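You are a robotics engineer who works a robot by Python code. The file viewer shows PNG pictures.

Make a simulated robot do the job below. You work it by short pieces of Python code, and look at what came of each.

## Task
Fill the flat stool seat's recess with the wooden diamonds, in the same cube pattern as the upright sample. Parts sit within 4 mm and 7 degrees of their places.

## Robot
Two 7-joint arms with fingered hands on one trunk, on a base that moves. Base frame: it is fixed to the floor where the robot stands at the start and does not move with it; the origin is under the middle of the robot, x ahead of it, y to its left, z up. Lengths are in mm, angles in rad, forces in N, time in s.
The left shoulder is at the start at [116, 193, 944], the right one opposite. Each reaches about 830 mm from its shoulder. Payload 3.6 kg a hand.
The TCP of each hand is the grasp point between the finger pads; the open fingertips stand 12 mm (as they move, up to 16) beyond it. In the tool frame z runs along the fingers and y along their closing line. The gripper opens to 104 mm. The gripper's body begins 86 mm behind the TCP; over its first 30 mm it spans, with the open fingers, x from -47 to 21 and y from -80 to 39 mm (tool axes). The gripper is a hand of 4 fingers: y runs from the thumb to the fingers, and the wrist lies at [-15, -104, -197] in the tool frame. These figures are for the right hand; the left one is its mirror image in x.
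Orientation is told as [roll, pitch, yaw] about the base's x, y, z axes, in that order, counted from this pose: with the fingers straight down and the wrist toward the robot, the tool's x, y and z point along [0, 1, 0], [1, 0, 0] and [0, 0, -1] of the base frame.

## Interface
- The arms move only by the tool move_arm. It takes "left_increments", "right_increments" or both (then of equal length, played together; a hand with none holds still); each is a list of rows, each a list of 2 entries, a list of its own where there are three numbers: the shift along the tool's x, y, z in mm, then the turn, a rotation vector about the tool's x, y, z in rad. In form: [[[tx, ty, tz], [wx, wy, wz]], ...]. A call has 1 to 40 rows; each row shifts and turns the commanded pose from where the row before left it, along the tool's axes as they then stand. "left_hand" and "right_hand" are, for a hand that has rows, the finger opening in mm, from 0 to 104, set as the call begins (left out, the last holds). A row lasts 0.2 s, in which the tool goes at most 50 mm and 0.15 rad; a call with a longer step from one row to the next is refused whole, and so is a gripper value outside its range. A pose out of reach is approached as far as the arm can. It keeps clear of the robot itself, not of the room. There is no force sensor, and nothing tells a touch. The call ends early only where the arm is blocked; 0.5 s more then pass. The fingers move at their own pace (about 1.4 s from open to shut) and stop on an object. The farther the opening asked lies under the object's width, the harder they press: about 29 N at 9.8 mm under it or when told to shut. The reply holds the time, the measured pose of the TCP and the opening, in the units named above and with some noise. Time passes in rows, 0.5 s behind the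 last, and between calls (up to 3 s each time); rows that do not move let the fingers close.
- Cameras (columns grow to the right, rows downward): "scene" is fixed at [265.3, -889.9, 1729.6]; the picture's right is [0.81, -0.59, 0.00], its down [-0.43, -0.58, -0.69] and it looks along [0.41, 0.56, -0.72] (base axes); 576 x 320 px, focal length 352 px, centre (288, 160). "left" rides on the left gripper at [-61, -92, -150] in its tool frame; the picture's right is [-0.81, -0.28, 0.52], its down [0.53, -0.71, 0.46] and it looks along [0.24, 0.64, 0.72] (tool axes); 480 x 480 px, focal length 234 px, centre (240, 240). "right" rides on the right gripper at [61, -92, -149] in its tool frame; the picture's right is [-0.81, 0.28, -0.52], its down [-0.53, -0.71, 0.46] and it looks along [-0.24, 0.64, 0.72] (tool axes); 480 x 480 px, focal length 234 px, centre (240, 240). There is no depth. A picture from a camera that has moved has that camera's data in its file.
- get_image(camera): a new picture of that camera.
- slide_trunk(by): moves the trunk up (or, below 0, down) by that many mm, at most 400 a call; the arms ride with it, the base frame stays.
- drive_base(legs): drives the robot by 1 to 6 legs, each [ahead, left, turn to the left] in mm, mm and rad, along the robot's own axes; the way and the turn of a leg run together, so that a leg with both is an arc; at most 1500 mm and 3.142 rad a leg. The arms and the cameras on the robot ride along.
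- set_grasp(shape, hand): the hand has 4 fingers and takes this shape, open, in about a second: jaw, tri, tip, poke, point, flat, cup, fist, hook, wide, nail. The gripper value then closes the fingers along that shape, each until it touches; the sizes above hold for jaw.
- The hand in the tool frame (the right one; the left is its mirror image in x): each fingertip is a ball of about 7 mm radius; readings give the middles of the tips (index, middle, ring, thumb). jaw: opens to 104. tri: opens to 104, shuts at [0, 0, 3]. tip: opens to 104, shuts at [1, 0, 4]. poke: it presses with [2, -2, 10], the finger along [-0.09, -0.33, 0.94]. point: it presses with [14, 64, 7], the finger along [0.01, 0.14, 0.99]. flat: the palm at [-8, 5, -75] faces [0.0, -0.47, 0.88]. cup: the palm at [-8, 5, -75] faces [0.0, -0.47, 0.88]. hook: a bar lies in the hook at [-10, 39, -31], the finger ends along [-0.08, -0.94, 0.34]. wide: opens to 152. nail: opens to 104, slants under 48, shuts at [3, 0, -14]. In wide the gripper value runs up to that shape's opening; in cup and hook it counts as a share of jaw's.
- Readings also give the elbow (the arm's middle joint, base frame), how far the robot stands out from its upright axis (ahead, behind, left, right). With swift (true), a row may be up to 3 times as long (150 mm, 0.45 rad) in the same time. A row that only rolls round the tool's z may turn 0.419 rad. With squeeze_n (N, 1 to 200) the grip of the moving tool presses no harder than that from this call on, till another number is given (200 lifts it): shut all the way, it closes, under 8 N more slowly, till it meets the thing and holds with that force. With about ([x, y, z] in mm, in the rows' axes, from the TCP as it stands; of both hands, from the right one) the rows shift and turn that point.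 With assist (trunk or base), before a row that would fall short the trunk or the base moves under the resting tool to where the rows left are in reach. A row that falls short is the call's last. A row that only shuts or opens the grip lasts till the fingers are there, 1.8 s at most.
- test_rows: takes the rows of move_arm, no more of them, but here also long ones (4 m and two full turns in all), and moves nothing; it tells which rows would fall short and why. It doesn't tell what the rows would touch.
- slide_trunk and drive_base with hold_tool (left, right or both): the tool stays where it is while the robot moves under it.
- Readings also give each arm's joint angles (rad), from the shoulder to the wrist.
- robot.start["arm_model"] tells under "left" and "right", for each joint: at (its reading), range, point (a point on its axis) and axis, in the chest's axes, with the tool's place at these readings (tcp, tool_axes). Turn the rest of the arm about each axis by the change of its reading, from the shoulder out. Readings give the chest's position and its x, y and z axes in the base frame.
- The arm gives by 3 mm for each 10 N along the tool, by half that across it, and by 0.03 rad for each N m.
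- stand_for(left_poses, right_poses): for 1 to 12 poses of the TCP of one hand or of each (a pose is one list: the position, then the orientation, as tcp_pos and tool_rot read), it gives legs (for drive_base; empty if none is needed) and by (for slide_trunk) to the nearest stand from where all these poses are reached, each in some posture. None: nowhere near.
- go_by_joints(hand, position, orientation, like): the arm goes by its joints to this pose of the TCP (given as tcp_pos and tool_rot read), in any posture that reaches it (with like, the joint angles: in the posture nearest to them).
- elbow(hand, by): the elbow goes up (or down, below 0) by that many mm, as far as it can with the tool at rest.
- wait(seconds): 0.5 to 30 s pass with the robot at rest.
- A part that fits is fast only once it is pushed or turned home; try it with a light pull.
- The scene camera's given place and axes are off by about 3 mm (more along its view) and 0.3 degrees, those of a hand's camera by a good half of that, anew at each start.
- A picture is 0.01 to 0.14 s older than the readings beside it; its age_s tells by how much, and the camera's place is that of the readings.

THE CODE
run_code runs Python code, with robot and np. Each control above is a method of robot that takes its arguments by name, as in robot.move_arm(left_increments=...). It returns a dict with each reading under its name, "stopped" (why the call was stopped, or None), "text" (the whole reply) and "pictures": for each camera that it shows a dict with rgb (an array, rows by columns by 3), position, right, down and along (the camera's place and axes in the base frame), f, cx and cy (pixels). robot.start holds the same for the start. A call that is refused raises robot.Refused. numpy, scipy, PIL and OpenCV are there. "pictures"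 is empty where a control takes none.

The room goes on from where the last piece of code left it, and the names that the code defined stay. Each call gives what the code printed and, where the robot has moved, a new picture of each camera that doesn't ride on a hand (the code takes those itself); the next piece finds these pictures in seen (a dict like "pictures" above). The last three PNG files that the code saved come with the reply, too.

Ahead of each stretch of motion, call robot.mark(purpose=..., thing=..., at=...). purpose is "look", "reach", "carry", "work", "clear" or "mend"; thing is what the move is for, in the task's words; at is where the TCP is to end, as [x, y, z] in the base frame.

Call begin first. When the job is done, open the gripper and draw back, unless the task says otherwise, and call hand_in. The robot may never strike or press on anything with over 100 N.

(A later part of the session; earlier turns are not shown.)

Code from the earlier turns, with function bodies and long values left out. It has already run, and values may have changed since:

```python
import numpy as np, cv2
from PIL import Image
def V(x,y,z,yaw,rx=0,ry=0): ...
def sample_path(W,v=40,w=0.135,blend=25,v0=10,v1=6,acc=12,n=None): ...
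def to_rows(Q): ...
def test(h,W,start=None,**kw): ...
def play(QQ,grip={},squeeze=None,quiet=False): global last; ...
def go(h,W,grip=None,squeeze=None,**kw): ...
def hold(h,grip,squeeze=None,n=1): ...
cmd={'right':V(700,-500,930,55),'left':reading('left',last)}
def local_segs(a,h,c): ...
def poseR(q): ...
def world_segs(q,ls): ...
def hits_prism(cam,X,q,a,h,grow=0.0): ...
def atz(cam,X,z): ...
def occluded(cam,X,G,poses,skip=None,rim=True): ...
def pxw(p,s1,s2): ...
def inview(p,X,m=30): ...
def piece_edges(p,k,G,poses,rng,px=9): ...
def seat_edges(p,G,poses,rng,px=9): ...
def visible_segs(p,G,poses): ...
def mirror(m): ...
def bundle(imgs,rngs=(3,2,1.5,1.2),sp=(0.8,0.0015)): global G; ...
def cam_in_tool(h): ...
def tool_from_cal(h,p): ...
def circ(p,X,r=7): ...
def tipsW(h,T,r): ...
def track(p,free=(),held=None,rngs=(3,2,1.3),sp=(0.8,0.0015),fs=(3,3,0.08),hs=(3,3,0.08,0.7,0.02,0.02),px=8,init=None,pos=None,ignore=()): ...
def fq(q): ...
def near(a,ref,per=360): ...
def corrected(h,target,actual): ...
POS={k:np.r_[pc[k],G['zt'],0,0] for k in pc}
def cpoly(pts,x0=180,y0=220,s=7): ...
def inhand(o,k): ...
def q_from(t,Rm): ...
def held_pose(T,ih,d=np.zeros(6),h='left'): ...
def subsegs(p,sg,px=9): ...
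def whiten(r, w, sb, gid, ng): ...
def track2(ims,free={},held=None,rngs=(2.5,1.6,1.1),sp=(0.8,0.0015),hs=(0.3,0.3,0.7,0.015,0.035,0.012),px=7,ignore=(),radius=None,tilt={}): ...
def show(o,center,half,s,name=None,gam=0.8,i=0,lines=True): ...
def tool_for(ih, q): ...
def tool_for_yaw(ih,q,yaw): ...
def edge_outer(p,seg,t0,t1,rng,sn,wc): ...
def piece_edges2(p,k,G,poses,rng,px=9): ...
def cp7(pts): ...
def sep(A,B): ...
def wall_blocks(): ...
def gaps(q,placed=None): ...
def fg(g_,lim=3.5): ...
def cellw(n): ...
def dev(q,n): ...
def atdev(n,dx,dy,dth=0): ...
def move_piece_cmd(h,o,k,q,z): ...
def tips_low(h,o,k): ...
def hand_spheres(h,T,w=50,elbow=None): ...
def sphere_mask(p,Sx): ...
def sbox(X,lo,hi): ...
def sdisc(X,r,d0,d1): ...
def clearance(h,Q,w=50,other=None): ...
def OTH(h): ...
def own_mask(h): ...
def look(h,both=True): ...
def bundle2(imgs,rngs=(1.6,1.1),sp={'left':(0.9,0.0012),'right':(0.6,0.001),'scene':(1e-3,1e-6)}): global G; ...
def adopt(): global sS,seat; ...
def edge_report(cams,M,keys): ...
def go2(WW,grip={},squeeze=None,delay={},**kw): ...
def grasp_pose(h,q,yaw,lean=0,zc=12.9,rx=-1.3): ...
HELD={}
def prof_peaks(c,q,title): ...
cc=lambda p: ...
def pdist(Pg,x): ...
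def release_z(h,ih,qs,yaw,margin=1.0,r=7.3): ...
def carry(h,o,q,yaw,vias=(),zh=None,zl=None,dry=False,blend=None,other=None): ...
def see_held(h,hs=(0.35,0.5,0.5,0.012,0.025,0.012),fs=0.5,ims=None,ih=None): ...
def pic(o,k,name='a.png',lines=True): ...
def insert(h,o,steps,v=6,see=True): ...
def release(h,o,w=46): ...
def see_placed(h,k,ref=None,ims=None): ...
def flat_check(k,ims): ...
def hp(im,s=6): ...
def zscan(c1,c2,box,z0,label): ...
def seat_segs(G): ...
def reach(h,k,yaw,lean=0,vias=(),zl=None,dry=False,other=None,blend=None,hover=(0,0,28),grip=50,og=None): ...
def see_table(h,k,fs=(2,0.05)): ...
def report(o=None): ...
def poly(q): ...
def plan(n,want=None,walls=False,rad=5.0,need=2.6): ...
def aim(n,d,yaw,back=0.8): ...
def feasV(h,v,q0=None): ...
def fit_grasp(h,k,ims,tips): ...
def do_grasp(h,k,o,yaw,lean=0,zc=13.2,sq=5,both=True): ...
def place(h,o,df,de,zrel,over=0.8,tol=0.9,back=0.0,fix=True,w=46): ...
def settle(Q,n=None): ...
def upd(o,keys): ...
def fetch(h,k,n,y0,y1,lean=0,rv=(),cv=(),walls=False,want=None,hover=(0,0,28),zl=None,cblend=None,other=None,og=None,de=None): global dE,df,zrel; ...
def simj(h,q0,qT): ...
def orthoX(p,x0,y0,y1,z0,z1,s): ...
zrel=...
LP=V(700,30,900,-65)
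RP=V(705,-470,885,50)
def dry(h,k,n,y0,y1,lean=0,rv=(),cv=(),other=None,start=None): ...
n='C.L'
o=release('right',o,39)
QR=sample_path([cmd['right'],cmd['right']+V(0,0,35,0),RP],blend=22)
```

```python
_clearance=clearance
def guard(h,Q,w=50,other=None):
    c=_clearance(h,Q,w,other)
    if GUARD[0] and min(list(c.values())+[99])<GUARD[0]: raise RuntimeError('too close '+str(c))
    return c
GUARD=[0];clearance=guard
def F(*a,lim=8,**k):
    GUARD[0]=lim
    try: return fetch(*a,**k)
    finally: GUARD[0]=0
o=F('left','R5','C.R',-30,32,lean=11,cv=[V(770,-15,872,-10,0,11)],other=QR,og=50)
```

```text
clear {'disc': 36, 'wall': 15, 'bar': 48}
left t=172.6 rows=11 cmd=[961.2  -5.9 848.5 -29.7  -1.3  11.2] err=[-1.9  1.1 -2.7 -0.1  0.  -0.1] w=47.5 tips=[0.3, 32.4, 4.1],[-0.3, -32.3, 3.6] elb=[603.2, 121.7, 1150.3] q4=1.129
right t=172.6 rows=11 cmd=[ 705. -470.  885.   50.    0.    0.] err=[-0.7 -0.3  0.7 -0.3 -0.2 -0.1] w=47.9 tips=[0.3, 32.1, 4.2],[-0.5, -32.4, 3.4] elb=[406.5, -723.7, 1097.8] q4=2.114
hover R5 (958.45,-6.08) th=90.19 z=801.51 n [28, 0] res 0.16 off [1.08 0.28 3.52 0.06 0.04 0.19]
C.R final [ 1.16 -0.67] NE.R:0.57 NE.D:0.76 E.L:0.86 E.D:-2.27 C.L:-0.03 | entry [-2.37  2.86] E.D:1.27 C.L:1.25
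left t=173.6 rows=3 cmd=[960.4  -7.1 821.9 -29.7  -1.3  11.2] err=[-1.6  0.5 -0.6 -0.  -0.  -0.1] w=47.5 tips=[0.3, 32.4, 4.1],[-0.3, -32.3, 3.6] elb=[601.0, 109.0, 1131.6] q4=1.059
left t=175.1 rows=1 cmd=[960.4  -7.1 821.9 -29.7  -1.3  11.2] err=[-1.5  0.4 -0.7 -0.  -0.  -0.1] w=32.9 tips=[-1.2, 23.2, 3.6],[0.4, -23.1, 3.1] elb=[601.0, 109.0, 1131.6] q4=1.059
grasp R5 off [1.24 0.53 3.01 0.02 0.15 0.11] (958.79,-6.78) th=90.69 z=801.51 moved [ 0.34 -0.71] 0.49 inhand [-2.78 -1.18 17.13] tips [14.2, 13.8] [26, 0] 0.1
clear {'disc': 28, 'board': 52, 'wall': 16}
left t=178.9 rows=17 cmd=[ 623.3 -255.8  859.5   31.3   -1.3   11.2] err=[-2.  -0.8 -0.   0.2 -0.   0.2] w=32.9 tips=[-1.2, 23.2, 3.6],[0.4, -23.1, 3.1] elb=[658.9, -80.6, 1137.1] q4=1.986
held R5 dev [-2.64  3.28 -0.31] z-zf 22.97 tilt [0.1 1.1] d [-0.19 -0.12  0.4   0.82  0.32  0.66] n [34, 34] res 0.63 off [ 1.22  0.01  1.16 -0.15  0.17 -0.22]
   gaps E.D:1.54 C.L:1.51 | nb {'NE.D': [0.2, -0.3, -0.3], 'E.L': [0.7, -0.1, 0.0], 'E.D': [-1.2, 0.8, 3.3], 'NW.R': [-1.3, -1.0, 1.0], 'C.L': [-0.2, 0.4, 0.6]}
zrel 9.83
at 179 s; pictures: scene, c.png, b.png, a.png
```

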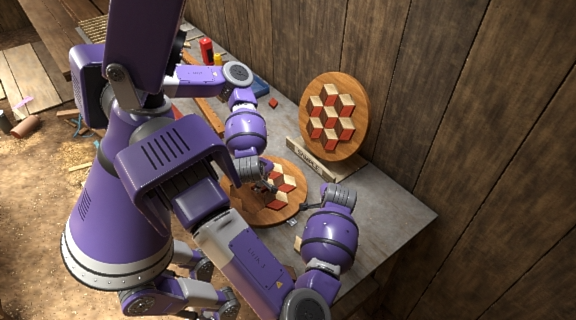

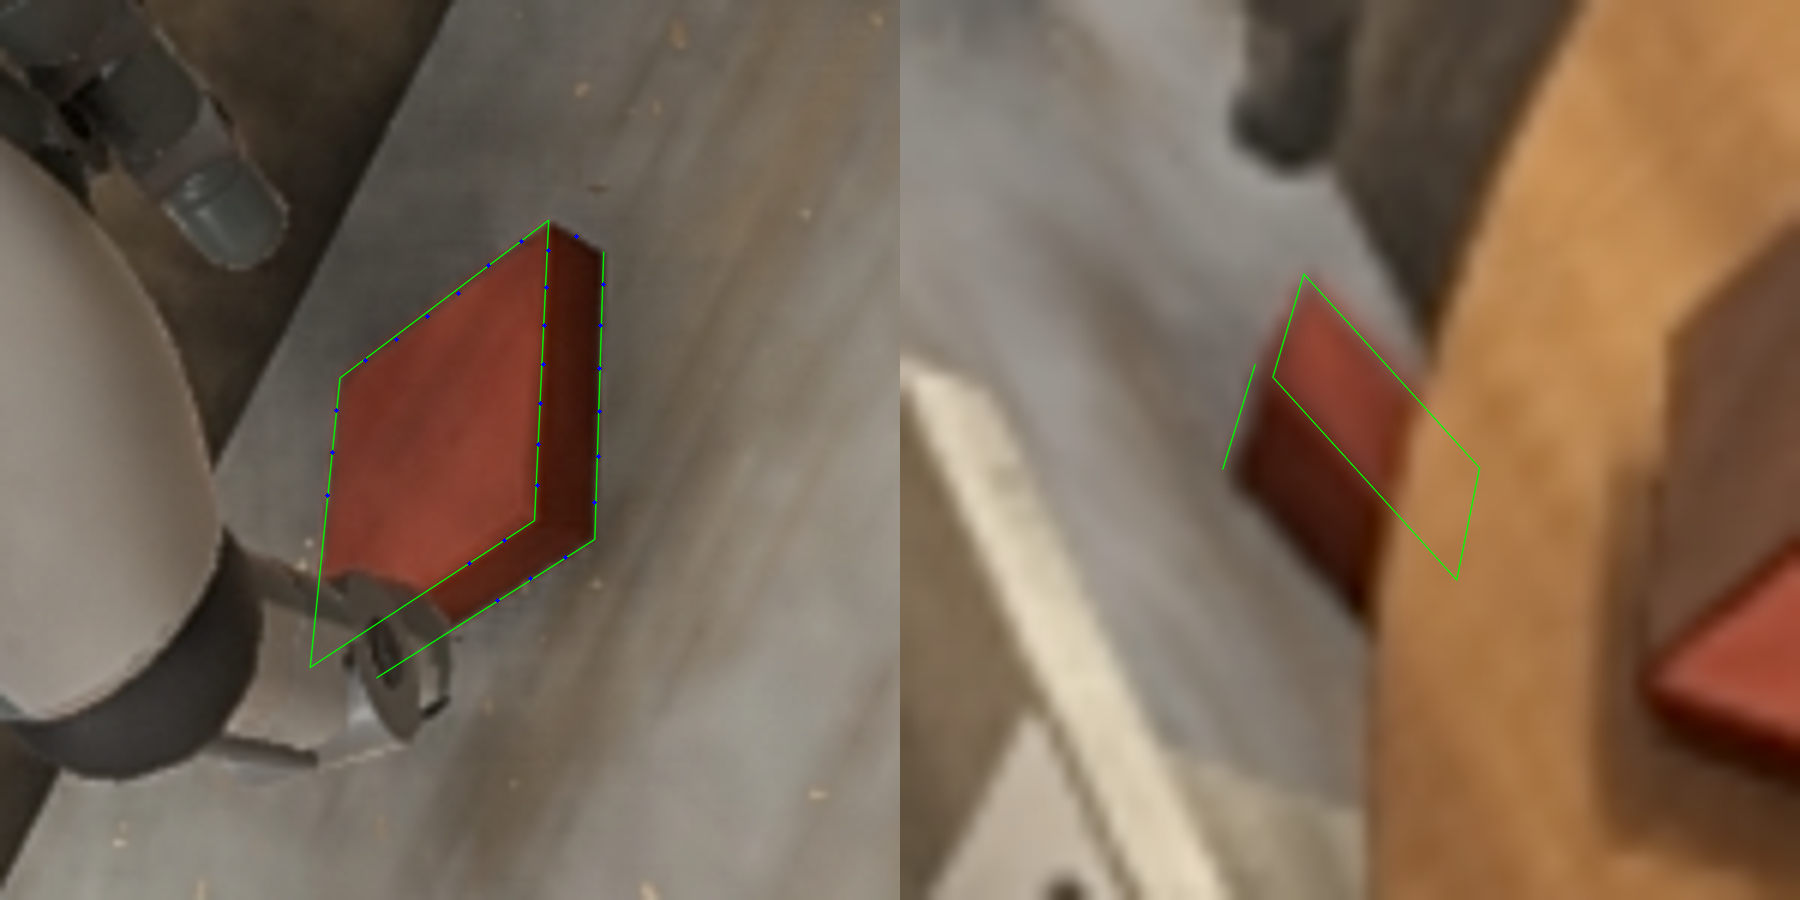

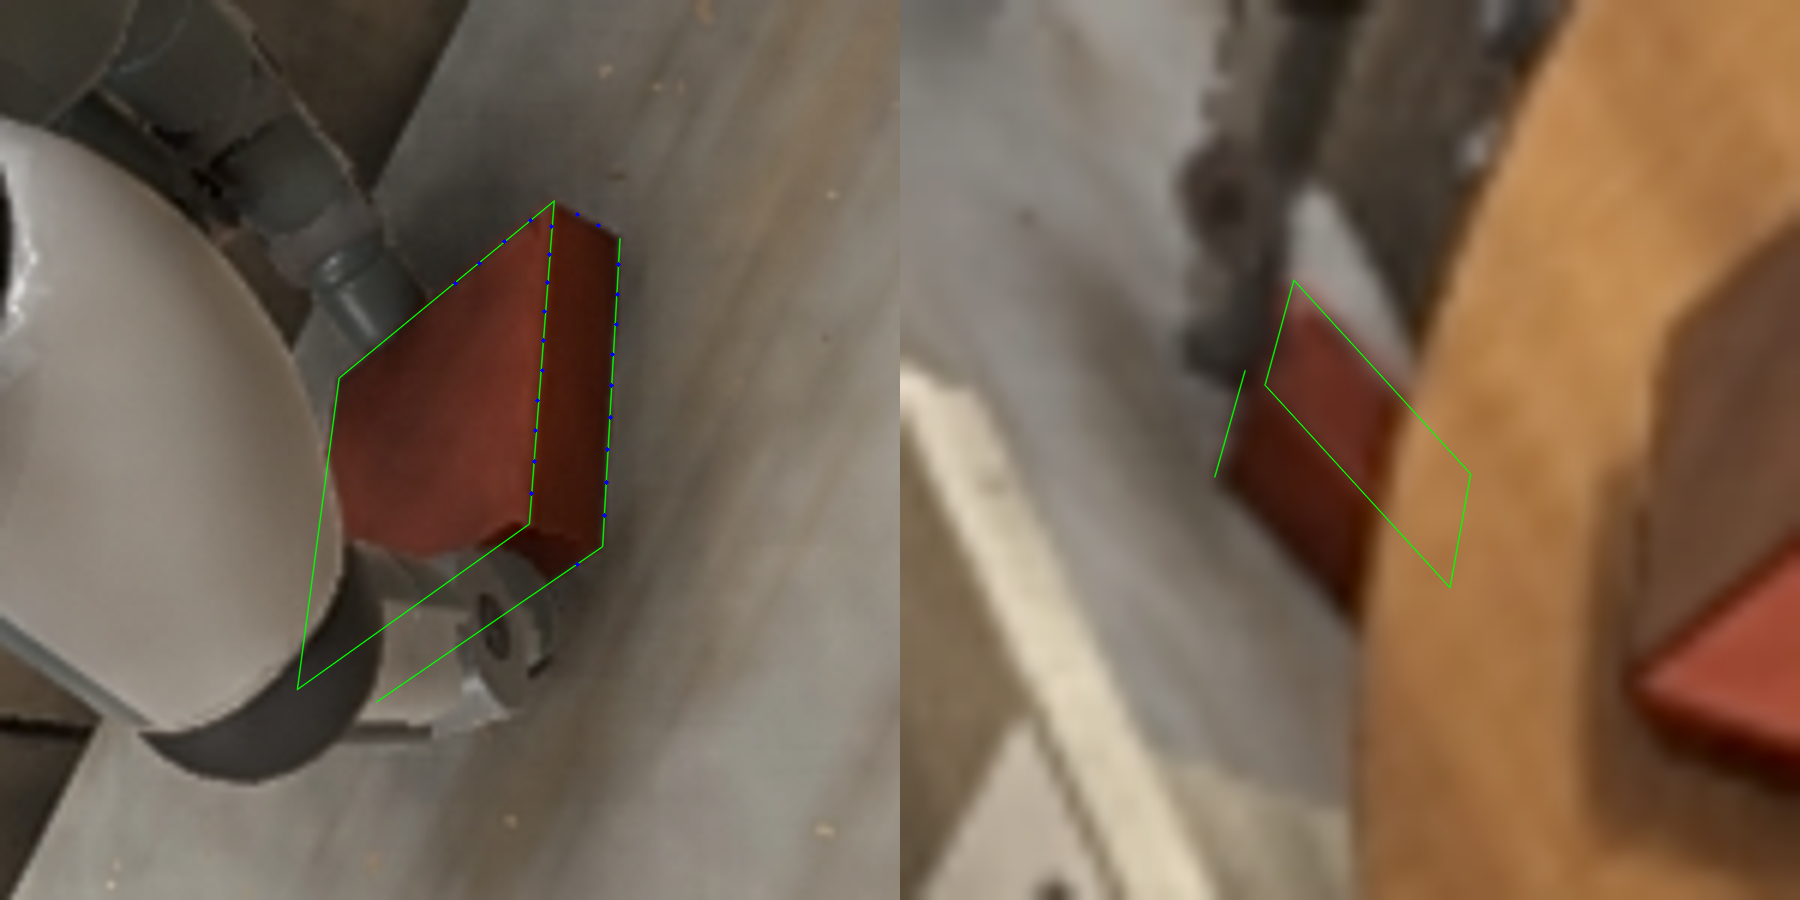

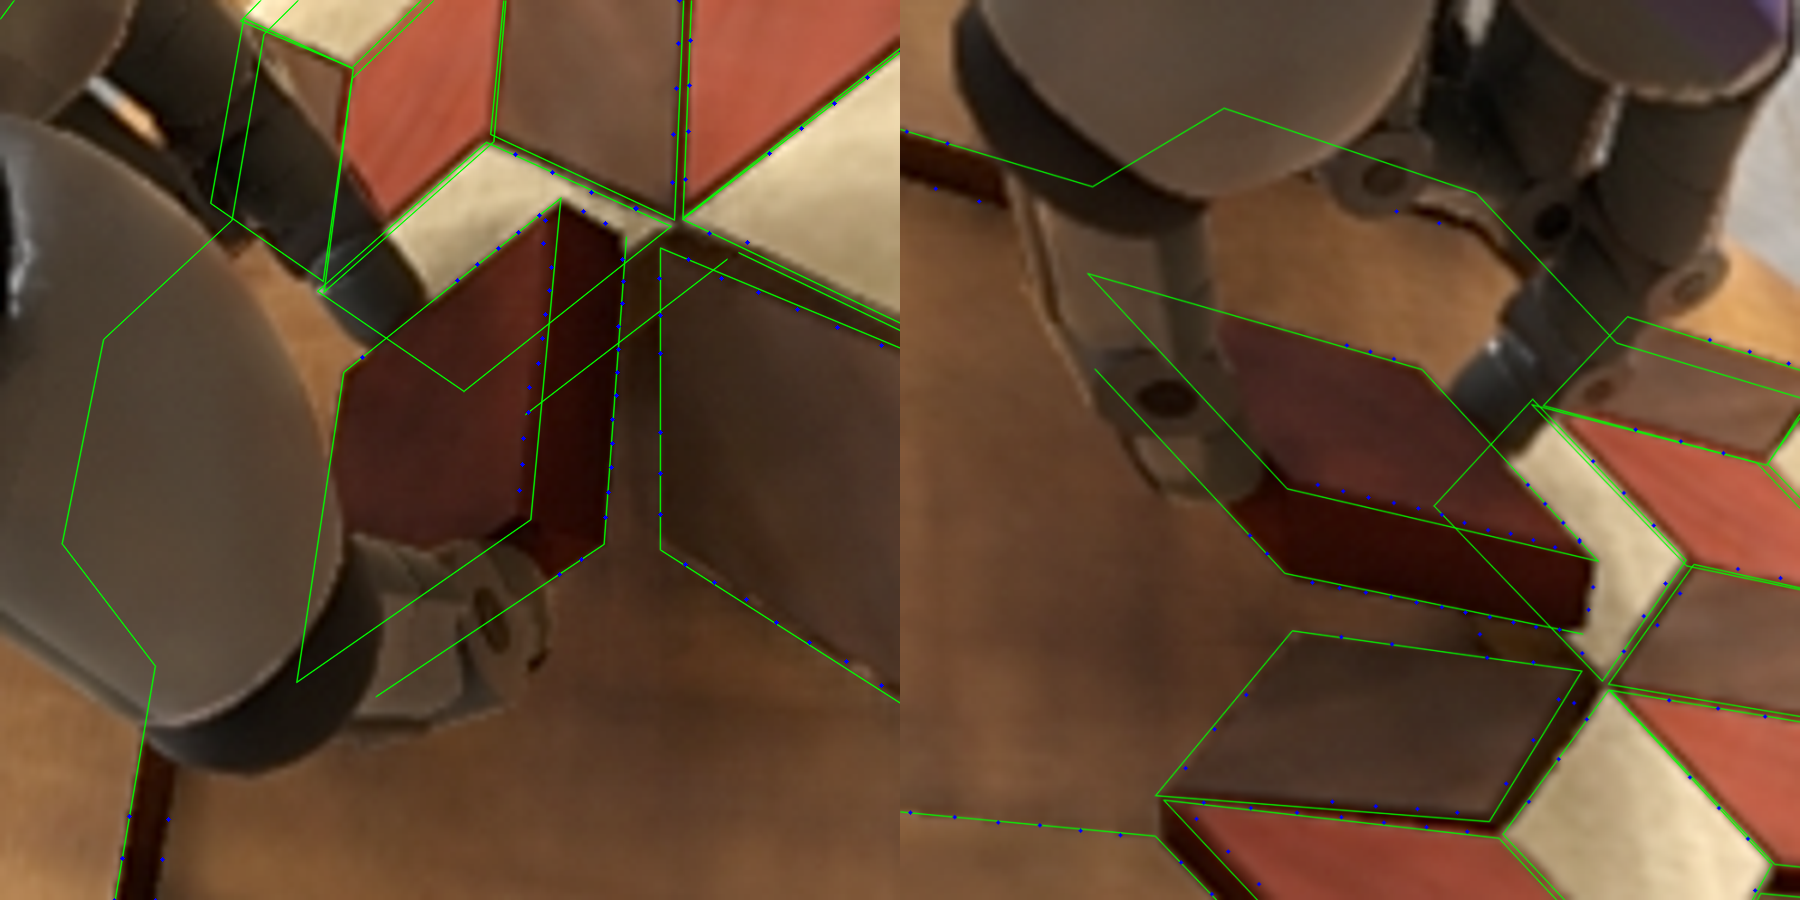

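```python
o=place('left',o,(0.7,-0.5),(-3.2,3.7),zrel+0.2,over=0.6,w=39)
if 'left' not in HELD: _=flat_check('R5',o['ims'])
pic(o,'R5')
```

```text
left t=180.5 rows=8 cmd=[ 627.2 -259.9  846.6   31.6   -1.3   11.2] err=[-0.9 -1.1 -0.4 -0.2 -0.   0.2] w=32.9 tips=[-1.2, 23.2, 3.6],[0.4, -23.1, 3.1] elb=[654.9, -84.6, 1131.8] q4=1.937
held R5 dev [ 1.37 -0.77 -2.94] z-zf 10.13 tilt [-1.3  2.2] d [ 0.12  0.33 -0.11  1.8  -0.46  3.46] n [19, 18] res 0.36 off [ 0.97 -0.12  1.63  0.23  0.08 -0.25]
   gaps NE.R:2.02 NE.D:2.17 E.L:0.53 E.D:-3.78 C.L:0.48 | nb {'NE.R': [0.5, -0.3, 0.0], 'NE.D': [0.2, -0.3, -0.3], 'E.L': [0.7, -0.1, 0.0], 'E.R': [0.4, -0.1, -0.6], 'E.D': [-1.2, 0.8, 3.3], 'NW.R': [-1.3, -1.0, 1.0], 'C.L': [0.6, 0.9, 0.6]}
left t=181.2 rows=3 cmd=[ 626.3 -259.5  846.5   34.5   -1.3   11.2] err=[-0.3 -0.3 -0.1 -0.  -0.1  0.1] w=32.9 tips=[-1.2, 23.2, 3.6],[0.4, -23.1, 3.1] elb=[651.3, -82.4, 1128.4] q4=1.92
held R5 dev [ 0.33 -0.31  1.62] z-zf 10.14 tilt [0.2 1. ] d [-0.04 -0.17  0.05  0.38  0.36  1.61] n [20, 18] res 0.92 off [ 1.   -0.19  1.33  0.16  0.1  -0.2 ]
   gaps NE.R:1.84 NE.D:1.15 E.L:2.12 E.D:-1.12 C.L:1.56 | nb {'NE.R': [0.5, -0.3, 0.0], 'NE.D': [0.2, -0.3, -0.3], 'E.L': [0.7, -0.1, 0.0], 'E.R': [0.4, -0.1, -0.6], 'E.D': [-1.2, 0.8, 3.3], 'NW.R': [-1.3, -1.0, 1.0], 'C.L': [1.0, 0.4, 1.0]}
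left t=182.5 rows=1 cmd=[ 626.3 -259.5  846.5   34.5   -1.3   11.2] err=[-0.2 -0.3 -0.1 -0.  -0.1  0.1] w=37.4 tips=[0.5, 25.1, 4.2],[0.8, -27.0, 2.8] elb=[651.4, -84.5, 1124.6] q4=1.92
placed R5 C.R dev [1.32 2.59 0.32] shift [ 0.99  2.9  -1.3 ] n [13, 9] res 1.14 sd [0.74 0.24 0.01]
   gaps NE.D:1.74 E.D:1.14 C.L:-0.52 | nb {'NE.R': [0.5, -0.3, 0.0], 'NE.D': [0.2, -0.3, -0.3], 'E.L': [0.7, -0.1, 0.0], 'E.R': [0.4, -0.1, -0.6], 'E.D': [-1.2, 0.8, 3.3], 'NW.R': [-1.3, -1.0, 1.0], 'C.L': [1.0, 0.4, 1.0]}
flat? R5 dev [1.31 3.04 0.47] z-zf -0.4 tilt [-2.8 -0.1] sd [1.11 0.91 1.34] res 0.11
at 183 s; pictures: scene, a.png
```

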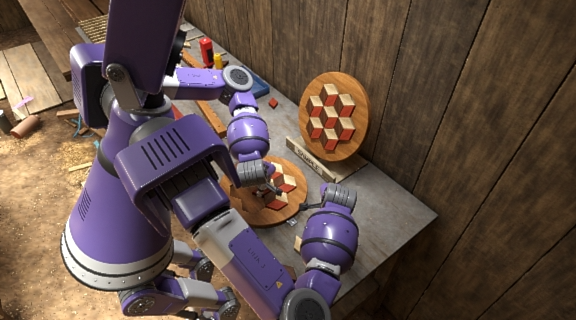

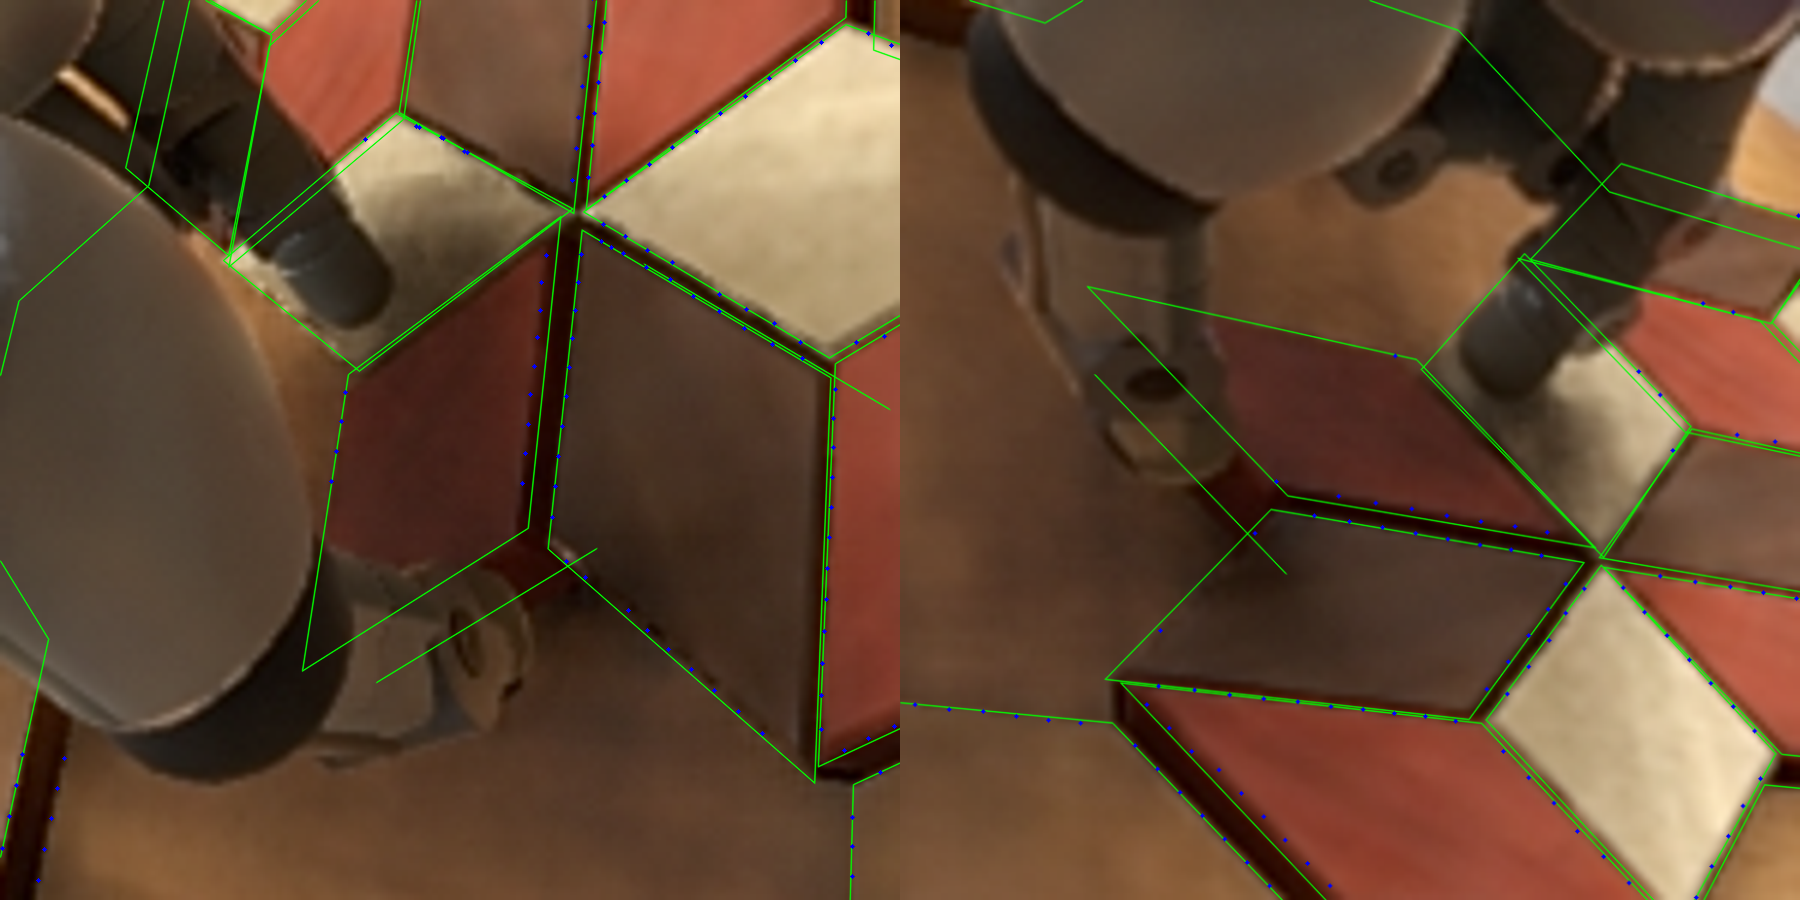

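```python
report(o)
a=[show(o,POS['R5'][[0,1,3]]+[0,0,10],75,6,lines=False,gam=0.55),show(o,POS['R5'][[0,1,3]]+[0,0,10],50,9,lines=False,gam=0.55,i=1)]
Image.fromarray(np.hstack(a)).save('a.png')
for y0,y1,ln in [(19,-28,0),(19,-28,10),(19,-28,-10),(-41,92,0),(139,92,0)]:
    print(y0,y1,ln);dry('right','D4','C.D',y0,y1,lean=ln,other=LP)
```

```text
NE.L  L2 [ 0.8 -0.3 -0.2] ([18, 11], 0.43)
   NE.R  R6 [ 0.7 -0.3  0.4] ([22, 17], 0.34)
   NE.D  D1 [ 0.3  0.7 -0. ] ([16, 9], 0.76)
   E.L   L3 [ 0.5  0.2 -0.8] ([29, 17], 0.2)
   E.R   R7 [ 0.4  0.2 -0.4] ([51, 34], 0.53)
   E.D   D2 [-1.  -0.1 -0.2] ([29, 15], 0.31)
   NW.L  L4 [ 0.1 -0.5  1.3] ([10, 11], 0.35)
   NW.R  R4 [-1.3 -1.1  1. ] ([0, 2], 0.04)
   NW.D  D3 [ 0.4 -1.8  0. ] ([0, 1], 0.01)
   C.L   L5 [1.  0.5 1.1] ([4, 2], 0.08)
   C.R   R5 [1.3 2.6 0.3] ([13, 9], 1.14)
19 -28 0
gp [ 683.  -585.2  818.8   19.1   -1.3    0. ] pl [ 624.2 -224.2  834.8  -28.3   -1.3    0. ] 9
clear {}
every row is in reach
left fingertips at the last pose, as now bent (base frame): [[710.0, 6.0, 895.0], [705.0, 37.0, 949.0], [719.0, 46.0, 957.0], [688.0, 54.0, 896.0]]
right fingertips at the last pose, as now bent (base frame): [[652.0, -239.0, 839.0], [615.0, -229.0, 890.0], [604.0, -242.0, 898.0], [594.0, -209.0, 839.0]]
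19 -28 10
gp [ 683.2 -585.9  818.6   19.1   -1.3   10. ] pl [ 623.9 -224.8  834.7  -28.3   -1.3   10. ] 9
clear {}
every row is in reach
left fingertips at the last pose, as now bent (base frame): [[710.0, 6.0, 895.0], [705.0, 37.0, 949.0], [719.0, 46.0, 957.0], [688.0, 54.0, 896.0]]
right fingertips at the last pose, as now bent (base frame): [[652.0, -239.0, 839.0], [611.0, -237.0, 887.0], [600.0, -251.0, 893.0], [594.0, -209.0, 839.0]]
19 -28 -10
gp [ 682.8 -584.6  818.8   19.1   -1.3  -10. ] pl [ 624.6 -223.6  834.8  -28.3   -1.3  -10. ] 9
clear {}
every row is in reach
left fingertips at the last pose, as now bent (base frame): [[710.0, 6.0, 895.0], [705.0, 37.0, 949.0], [719.0, 46.0, 957.0], [688.0, 54.0, 896.0]]
right fingertips at the last pose, as now bent (base frame): [[652.0, -240.0, 839.0], [619.0, -221.0, 890.0], [609.0, -233.0, 902.0], [594.0, -209.0, 839.0]]
-41 92 0
gp [ 682.1 -587.3  818.8  -40.9   -1.3    0. ] pl [ 622.9 -220.5  834.8   91.7   -1.3    0. ] 13
clear {}
every row is in reach
left fingertips at the last pose, as now bent (base frame): [[710.0, 6.0, 895.0], [705.0, 37.0, 949.0], [719.0, 46.0, 957.0], [688.0, 54.0, 896.0]]
right fingertips at the last pose, as now bent (base frame): [[621.0, -188.0, 839.0], [630.0, -225.0, 890.0], [647.0, -228.0, 898.0], [623.0, -253.0, 839.0]]
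139 92 0
gp [ 679.4 -583.7  818.8  139.1   -1.3    0. ] pl [ 622.9 -220.5  834.8   91.7   -1.3    0. ] 10
clear {}
every row is in reach
left fingertips at the last pose, as now bent (base frame): [[710.0, 6.0, 895.0], [705.0, 37.0, 949.0], [719.0, 46.0, 957.0], [688.0, 54.0, 896.0]]
right fingertips at the last pose, as now bent (base frame): [[621.0, -189.0, 839.0], [630.0, -225.0, 890.0], [647.0, -228.0, 899.0], [623.0, -254.0, 839.0]]
at 183 s; pictures: scene, a.png
```

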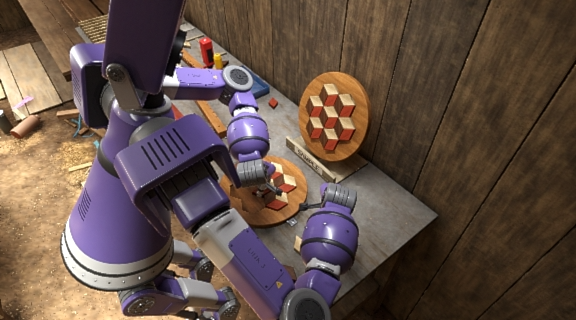

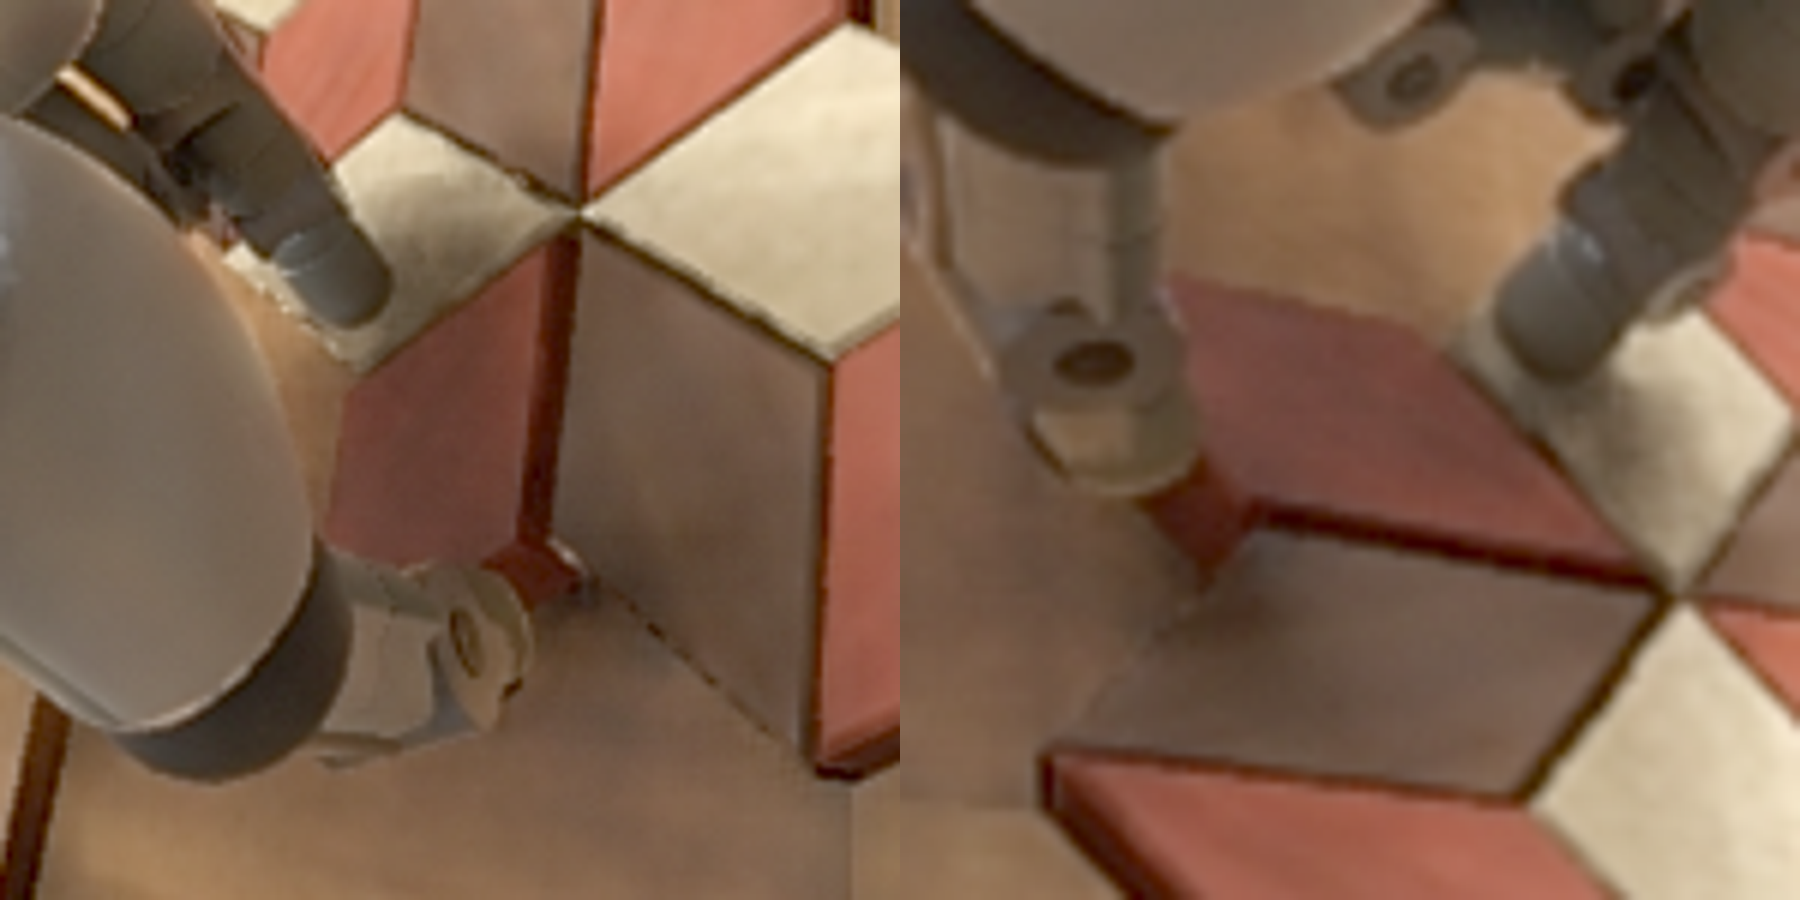

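```python
POS['D2']=o['ps']['D2'].copy();POS['R5'][:3]=atdev('C.R',0.2,2.7,0.3);POS['R4'][:3]=atdev('NW.R',-0.3,-0.8,0.6)
QL=sample_path([cmd['left'],cmd['left']+V(0,0,35,0),LP],blend=22)
o=F('right','D4','C.D',19,-28,other=QL,og=50,want=(0.8,-0.8),de=(-1.8,5.2))
oo=see_held('right',ims=o['ims'],fs=1.5);pic(oo,'D4')
```

```text
clear {}
right t=186.4 rows=17 cmd=[ 683.3 -586.   847.    19.1   -1.1    0.2] err=[-1.2 -0.7  1.4  0.2  0.1  0.1] w=47.9 tips=[0.3, 32.1, 4.2],[-0.5, -32.4, 3.4] elb=[359.2, -754.3, 1180.1] q4=2.091
left t=186.4 rows=17 cmd=[700.  30. 900. -65.   0.   0.] err=[-1.2  0.2 -1.1 -0.1 -0.  -0.1] w=49.4 tips=[0.1, 31.3, 3.1],[-0.6, -33.4, 3.2] elb=[442.3, 242.4, 1237.0] q4=1.948
hover D4 (680.66,-585.45) th=78.86 z=801.51 n [25, 0] res 0.17 off [ 0.79 -0.2  -0.36 -0.11  0.   -0.12]
C.D final [ 0.8 -0.8] NW.R:0.46 NW.D:1.29 C.L:-0.09 C.R:-2.51 | entry [0.8 4.2] NW.R:2.96 C.L:2.40 C.R:2.49
right t=187.4 rows=3 cmd=[ 683.7 -585.4  818.3   18.8   -1.3   -0.1] err=[ 0.1  1.2  0.3  0.  -0.1  0.1] w=47.9 tips=[0.3, 32.1, 4.2],[-0.5, -32.4, 3.4] elb=[347.7, -742.6, 1142.1] q4=2.016
right t=188.9 rows=1 cmd=[ 683.7 -585.4  818.3   18.8   -1.3   -0.1] err=[-0.   1.3  0.5  0.  -0.1  0.1] w=33.3 tips=[0.0, 23.8, 3.6],[0.0, -23.4, 3.3] elb=[347.7, -742.6, 1142.1] q4=2.016
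grasp D4 off [ 1.27 -0.41  0.33  0.07  0.19  0.02] (681.78,-585.11) th=79.47 z=801.51 moved [1.12 0.34] 0.61 inhand [ 0.14 -1.08 16.44] tips [13.5, 12.6] [25, 0] 0.12
clear {}
right t=192.2 rows=15 cmd=[ 622.4 -218.4  855.9  -29.    -1.3   -0.1] err=[-0.7 -0.4  0.3  0.1 -0.1 -0.1] w=33.3 tips=[0.0, 23.8, 3.6],[0.0, -23.4, 3.3] elb=[394.7, -406.7, 926.6] q4=2.053
held D4 dev [-1.9   4.13 -0.51] z-zf 21.26 tilt [ 0.  -0.5] d [ 0.04 -0.19  0.68 -0.57  0.31  0.66] n [34, 24] res 0.19 off [ 1.26  0.76 -0.04 -0.08  0.02  0.11]
   gaps C.R:2.68 | nb {'NW.R': [-0.3, -0.8, 0.6], 'NW.D': [0.4, -2.0, 0.0], 'C.L': [0.8, 0.2, 0.9], 'C.R': [-0.3, 2.2, 0.6]}
zrel 10.94
held D4 dev [-1.89  4.16 -0.5 ] z-zf 21.3 tilt [ 0.  -0.5] d [ 0.03 -0.21  0.67 -0.59  0.31  0.65] n [34, 24] res 0.19 off [ 1.25  0.74 -0.08 -0.08  0.    0.11]
   gaps C.R:3.44 | nb {'NW.R': [-0.3, -0.8, 0.6], 'NW.D': [-0.1, -2.9, 0.0], 'C.L': [0.8, 0.2, 0.9], 'C.R': [-0.3, 1.5, 0.5]}
at 192 s; pictures: scene, c.png, b.png, a.png
```

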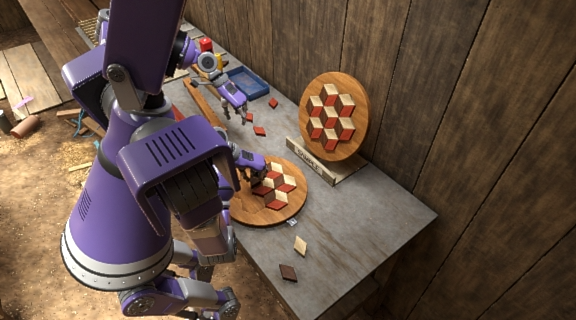

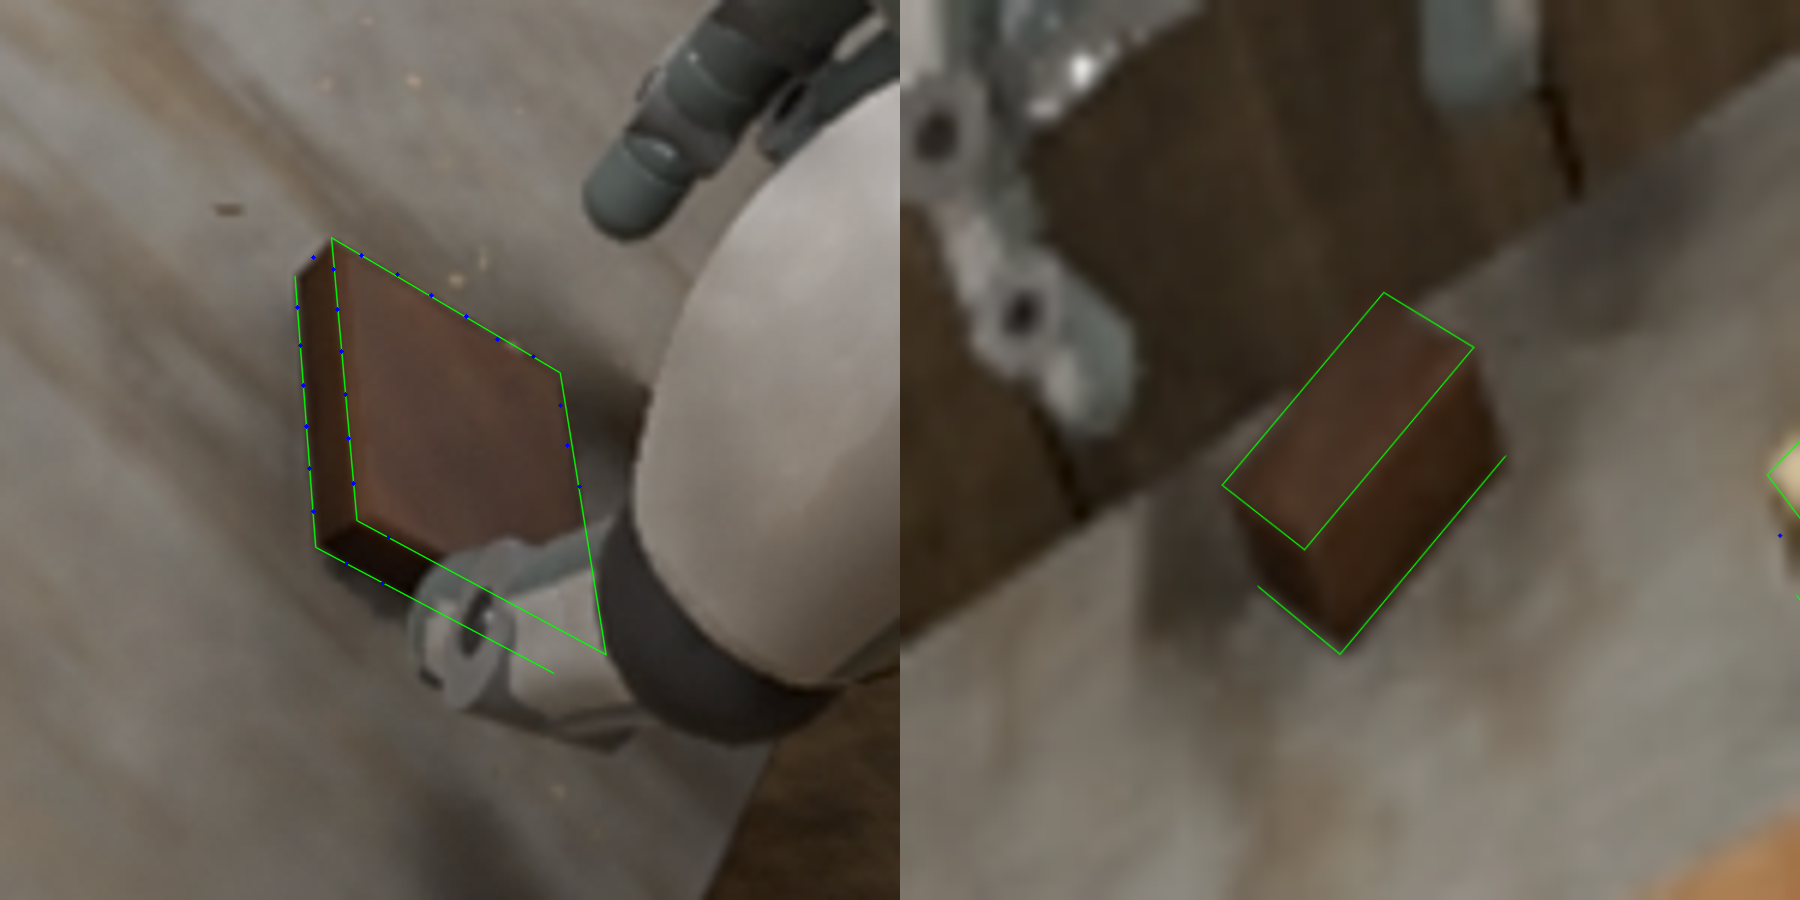

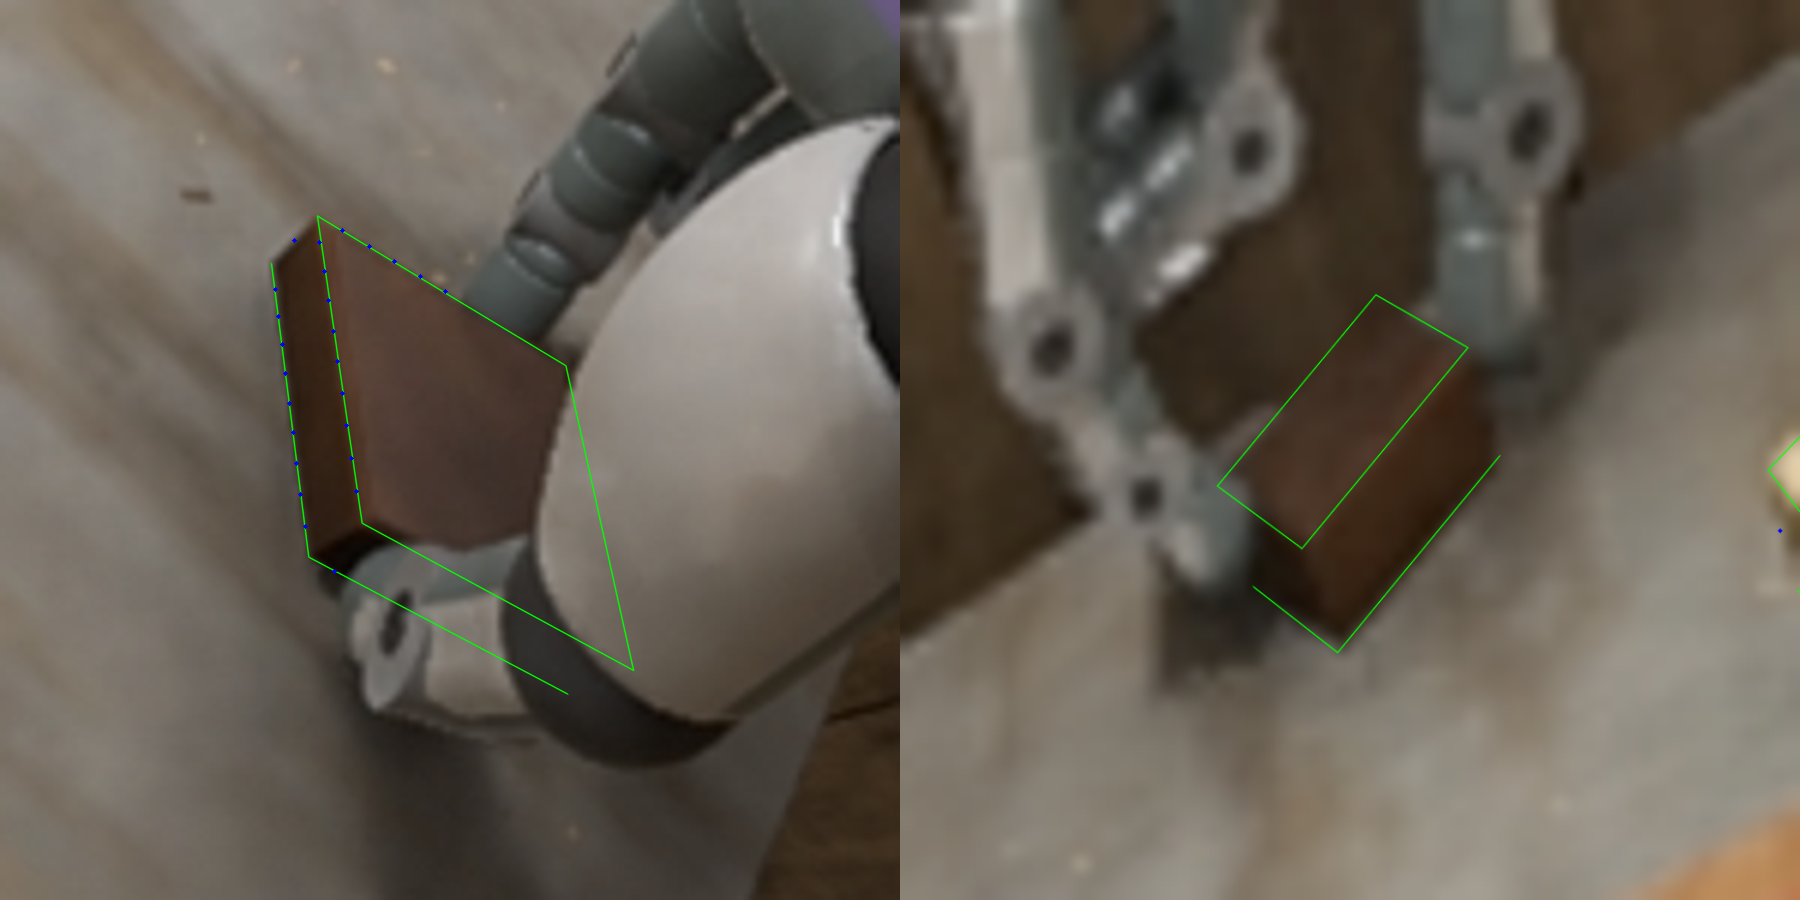

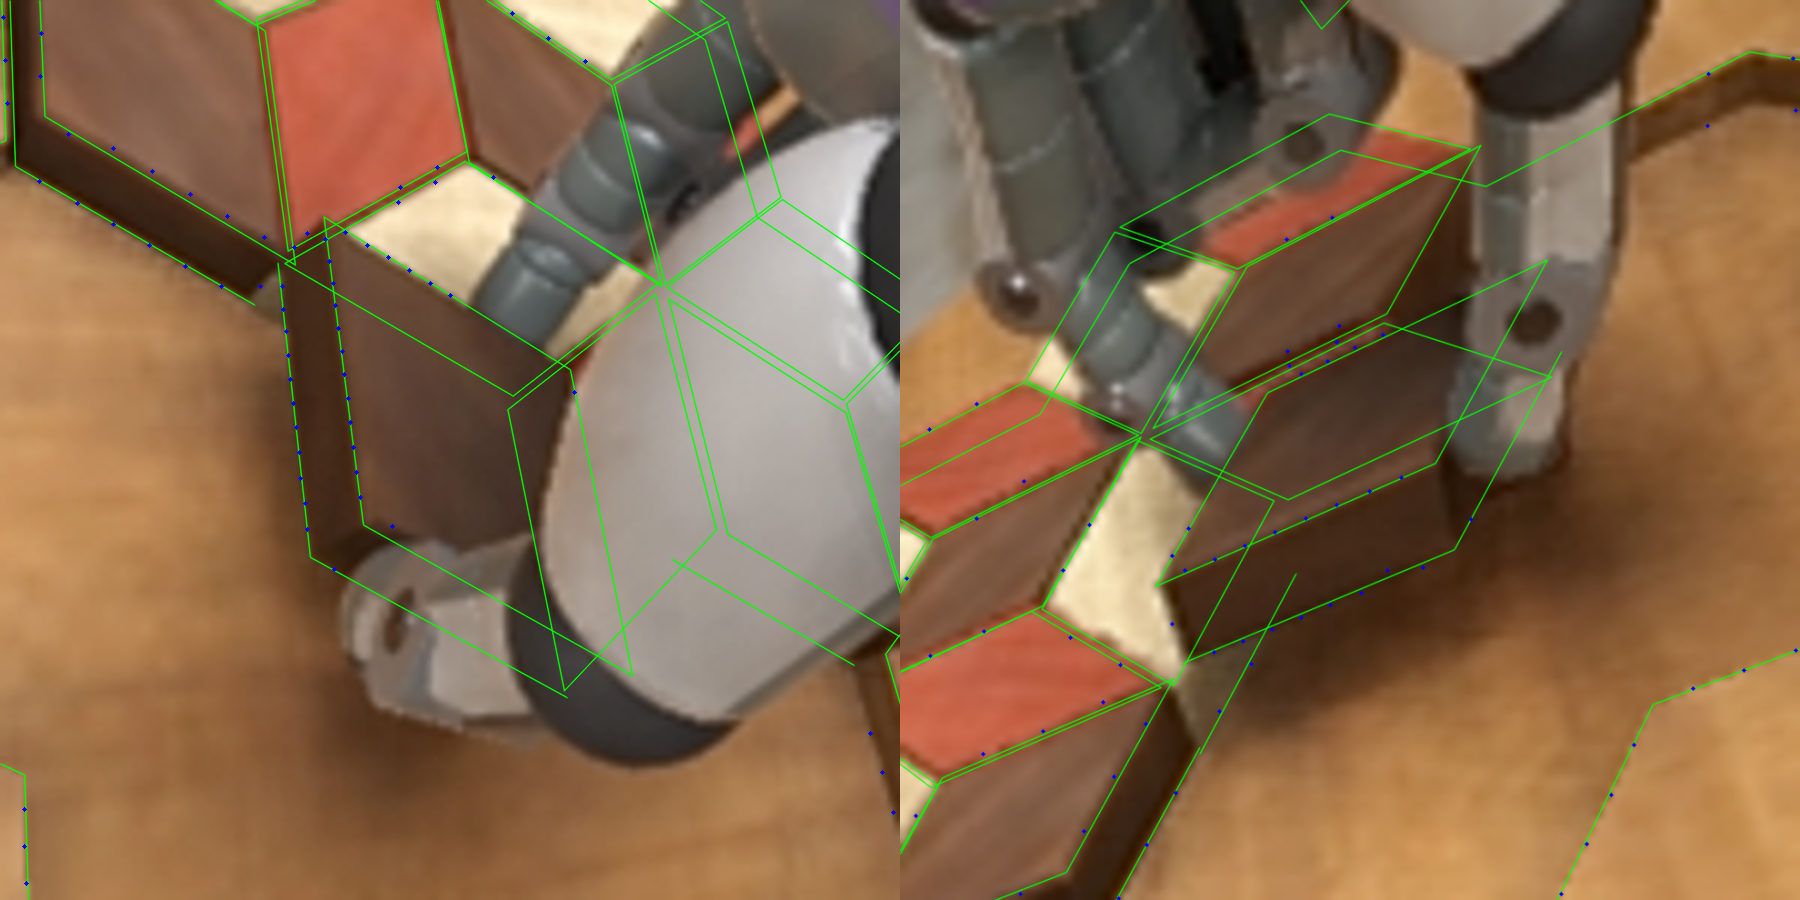

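```python
POS['D3'][:3]=atdev('NW.D',0.7,-1.2,0);n='C.D'
o=insert('right',oo,[(atdev(n,-1.8,4.8),zrel+0.5),(atdev(n,1.0,-1.3),zrel)]);pic(o,'D4')
```

```text
right t=193.9 rows=8 cmd=[ 625.4 -223.7  845.6  -28.5   -1.3   -0.1] err=[-1.3  0.3 -0.2  0.  -0.1  0.1] w=33.3 tips=[0.0, 23.8, 3.6],[0.0, -23.4, 3.3] elb=[392.5, -416.6, 926.3] q4=2.046
held D4 dev [ 0.64 -0.44  0.07] z-zf 11.36 tilt [-0.4 -0.8] d [ 0.21 -0.32  0.31 -0.87  0.09  0.53] n [33, 21] res 0.26 off [ 1.7   0.02 -0.13 -0.03  0.18  0.09]
   gaps NW.R:0.82 NW.D:1.63 C.L:0.26 C.R:0.54 | nb {'NE.D': [0.2, -0.3, -0.3], 'E.D': [-1.0, -0.1, -0.2], 'NW.R': [-0.3, -0.8, 0.6], 'NW.D': [0.4, -2.1, 0.1], 'C.L': [0.8, 0.2, 0.9], 'C.R': [-0.2, -0.1, 0.4]}
at 194 s; pictures: scene, a.png
```

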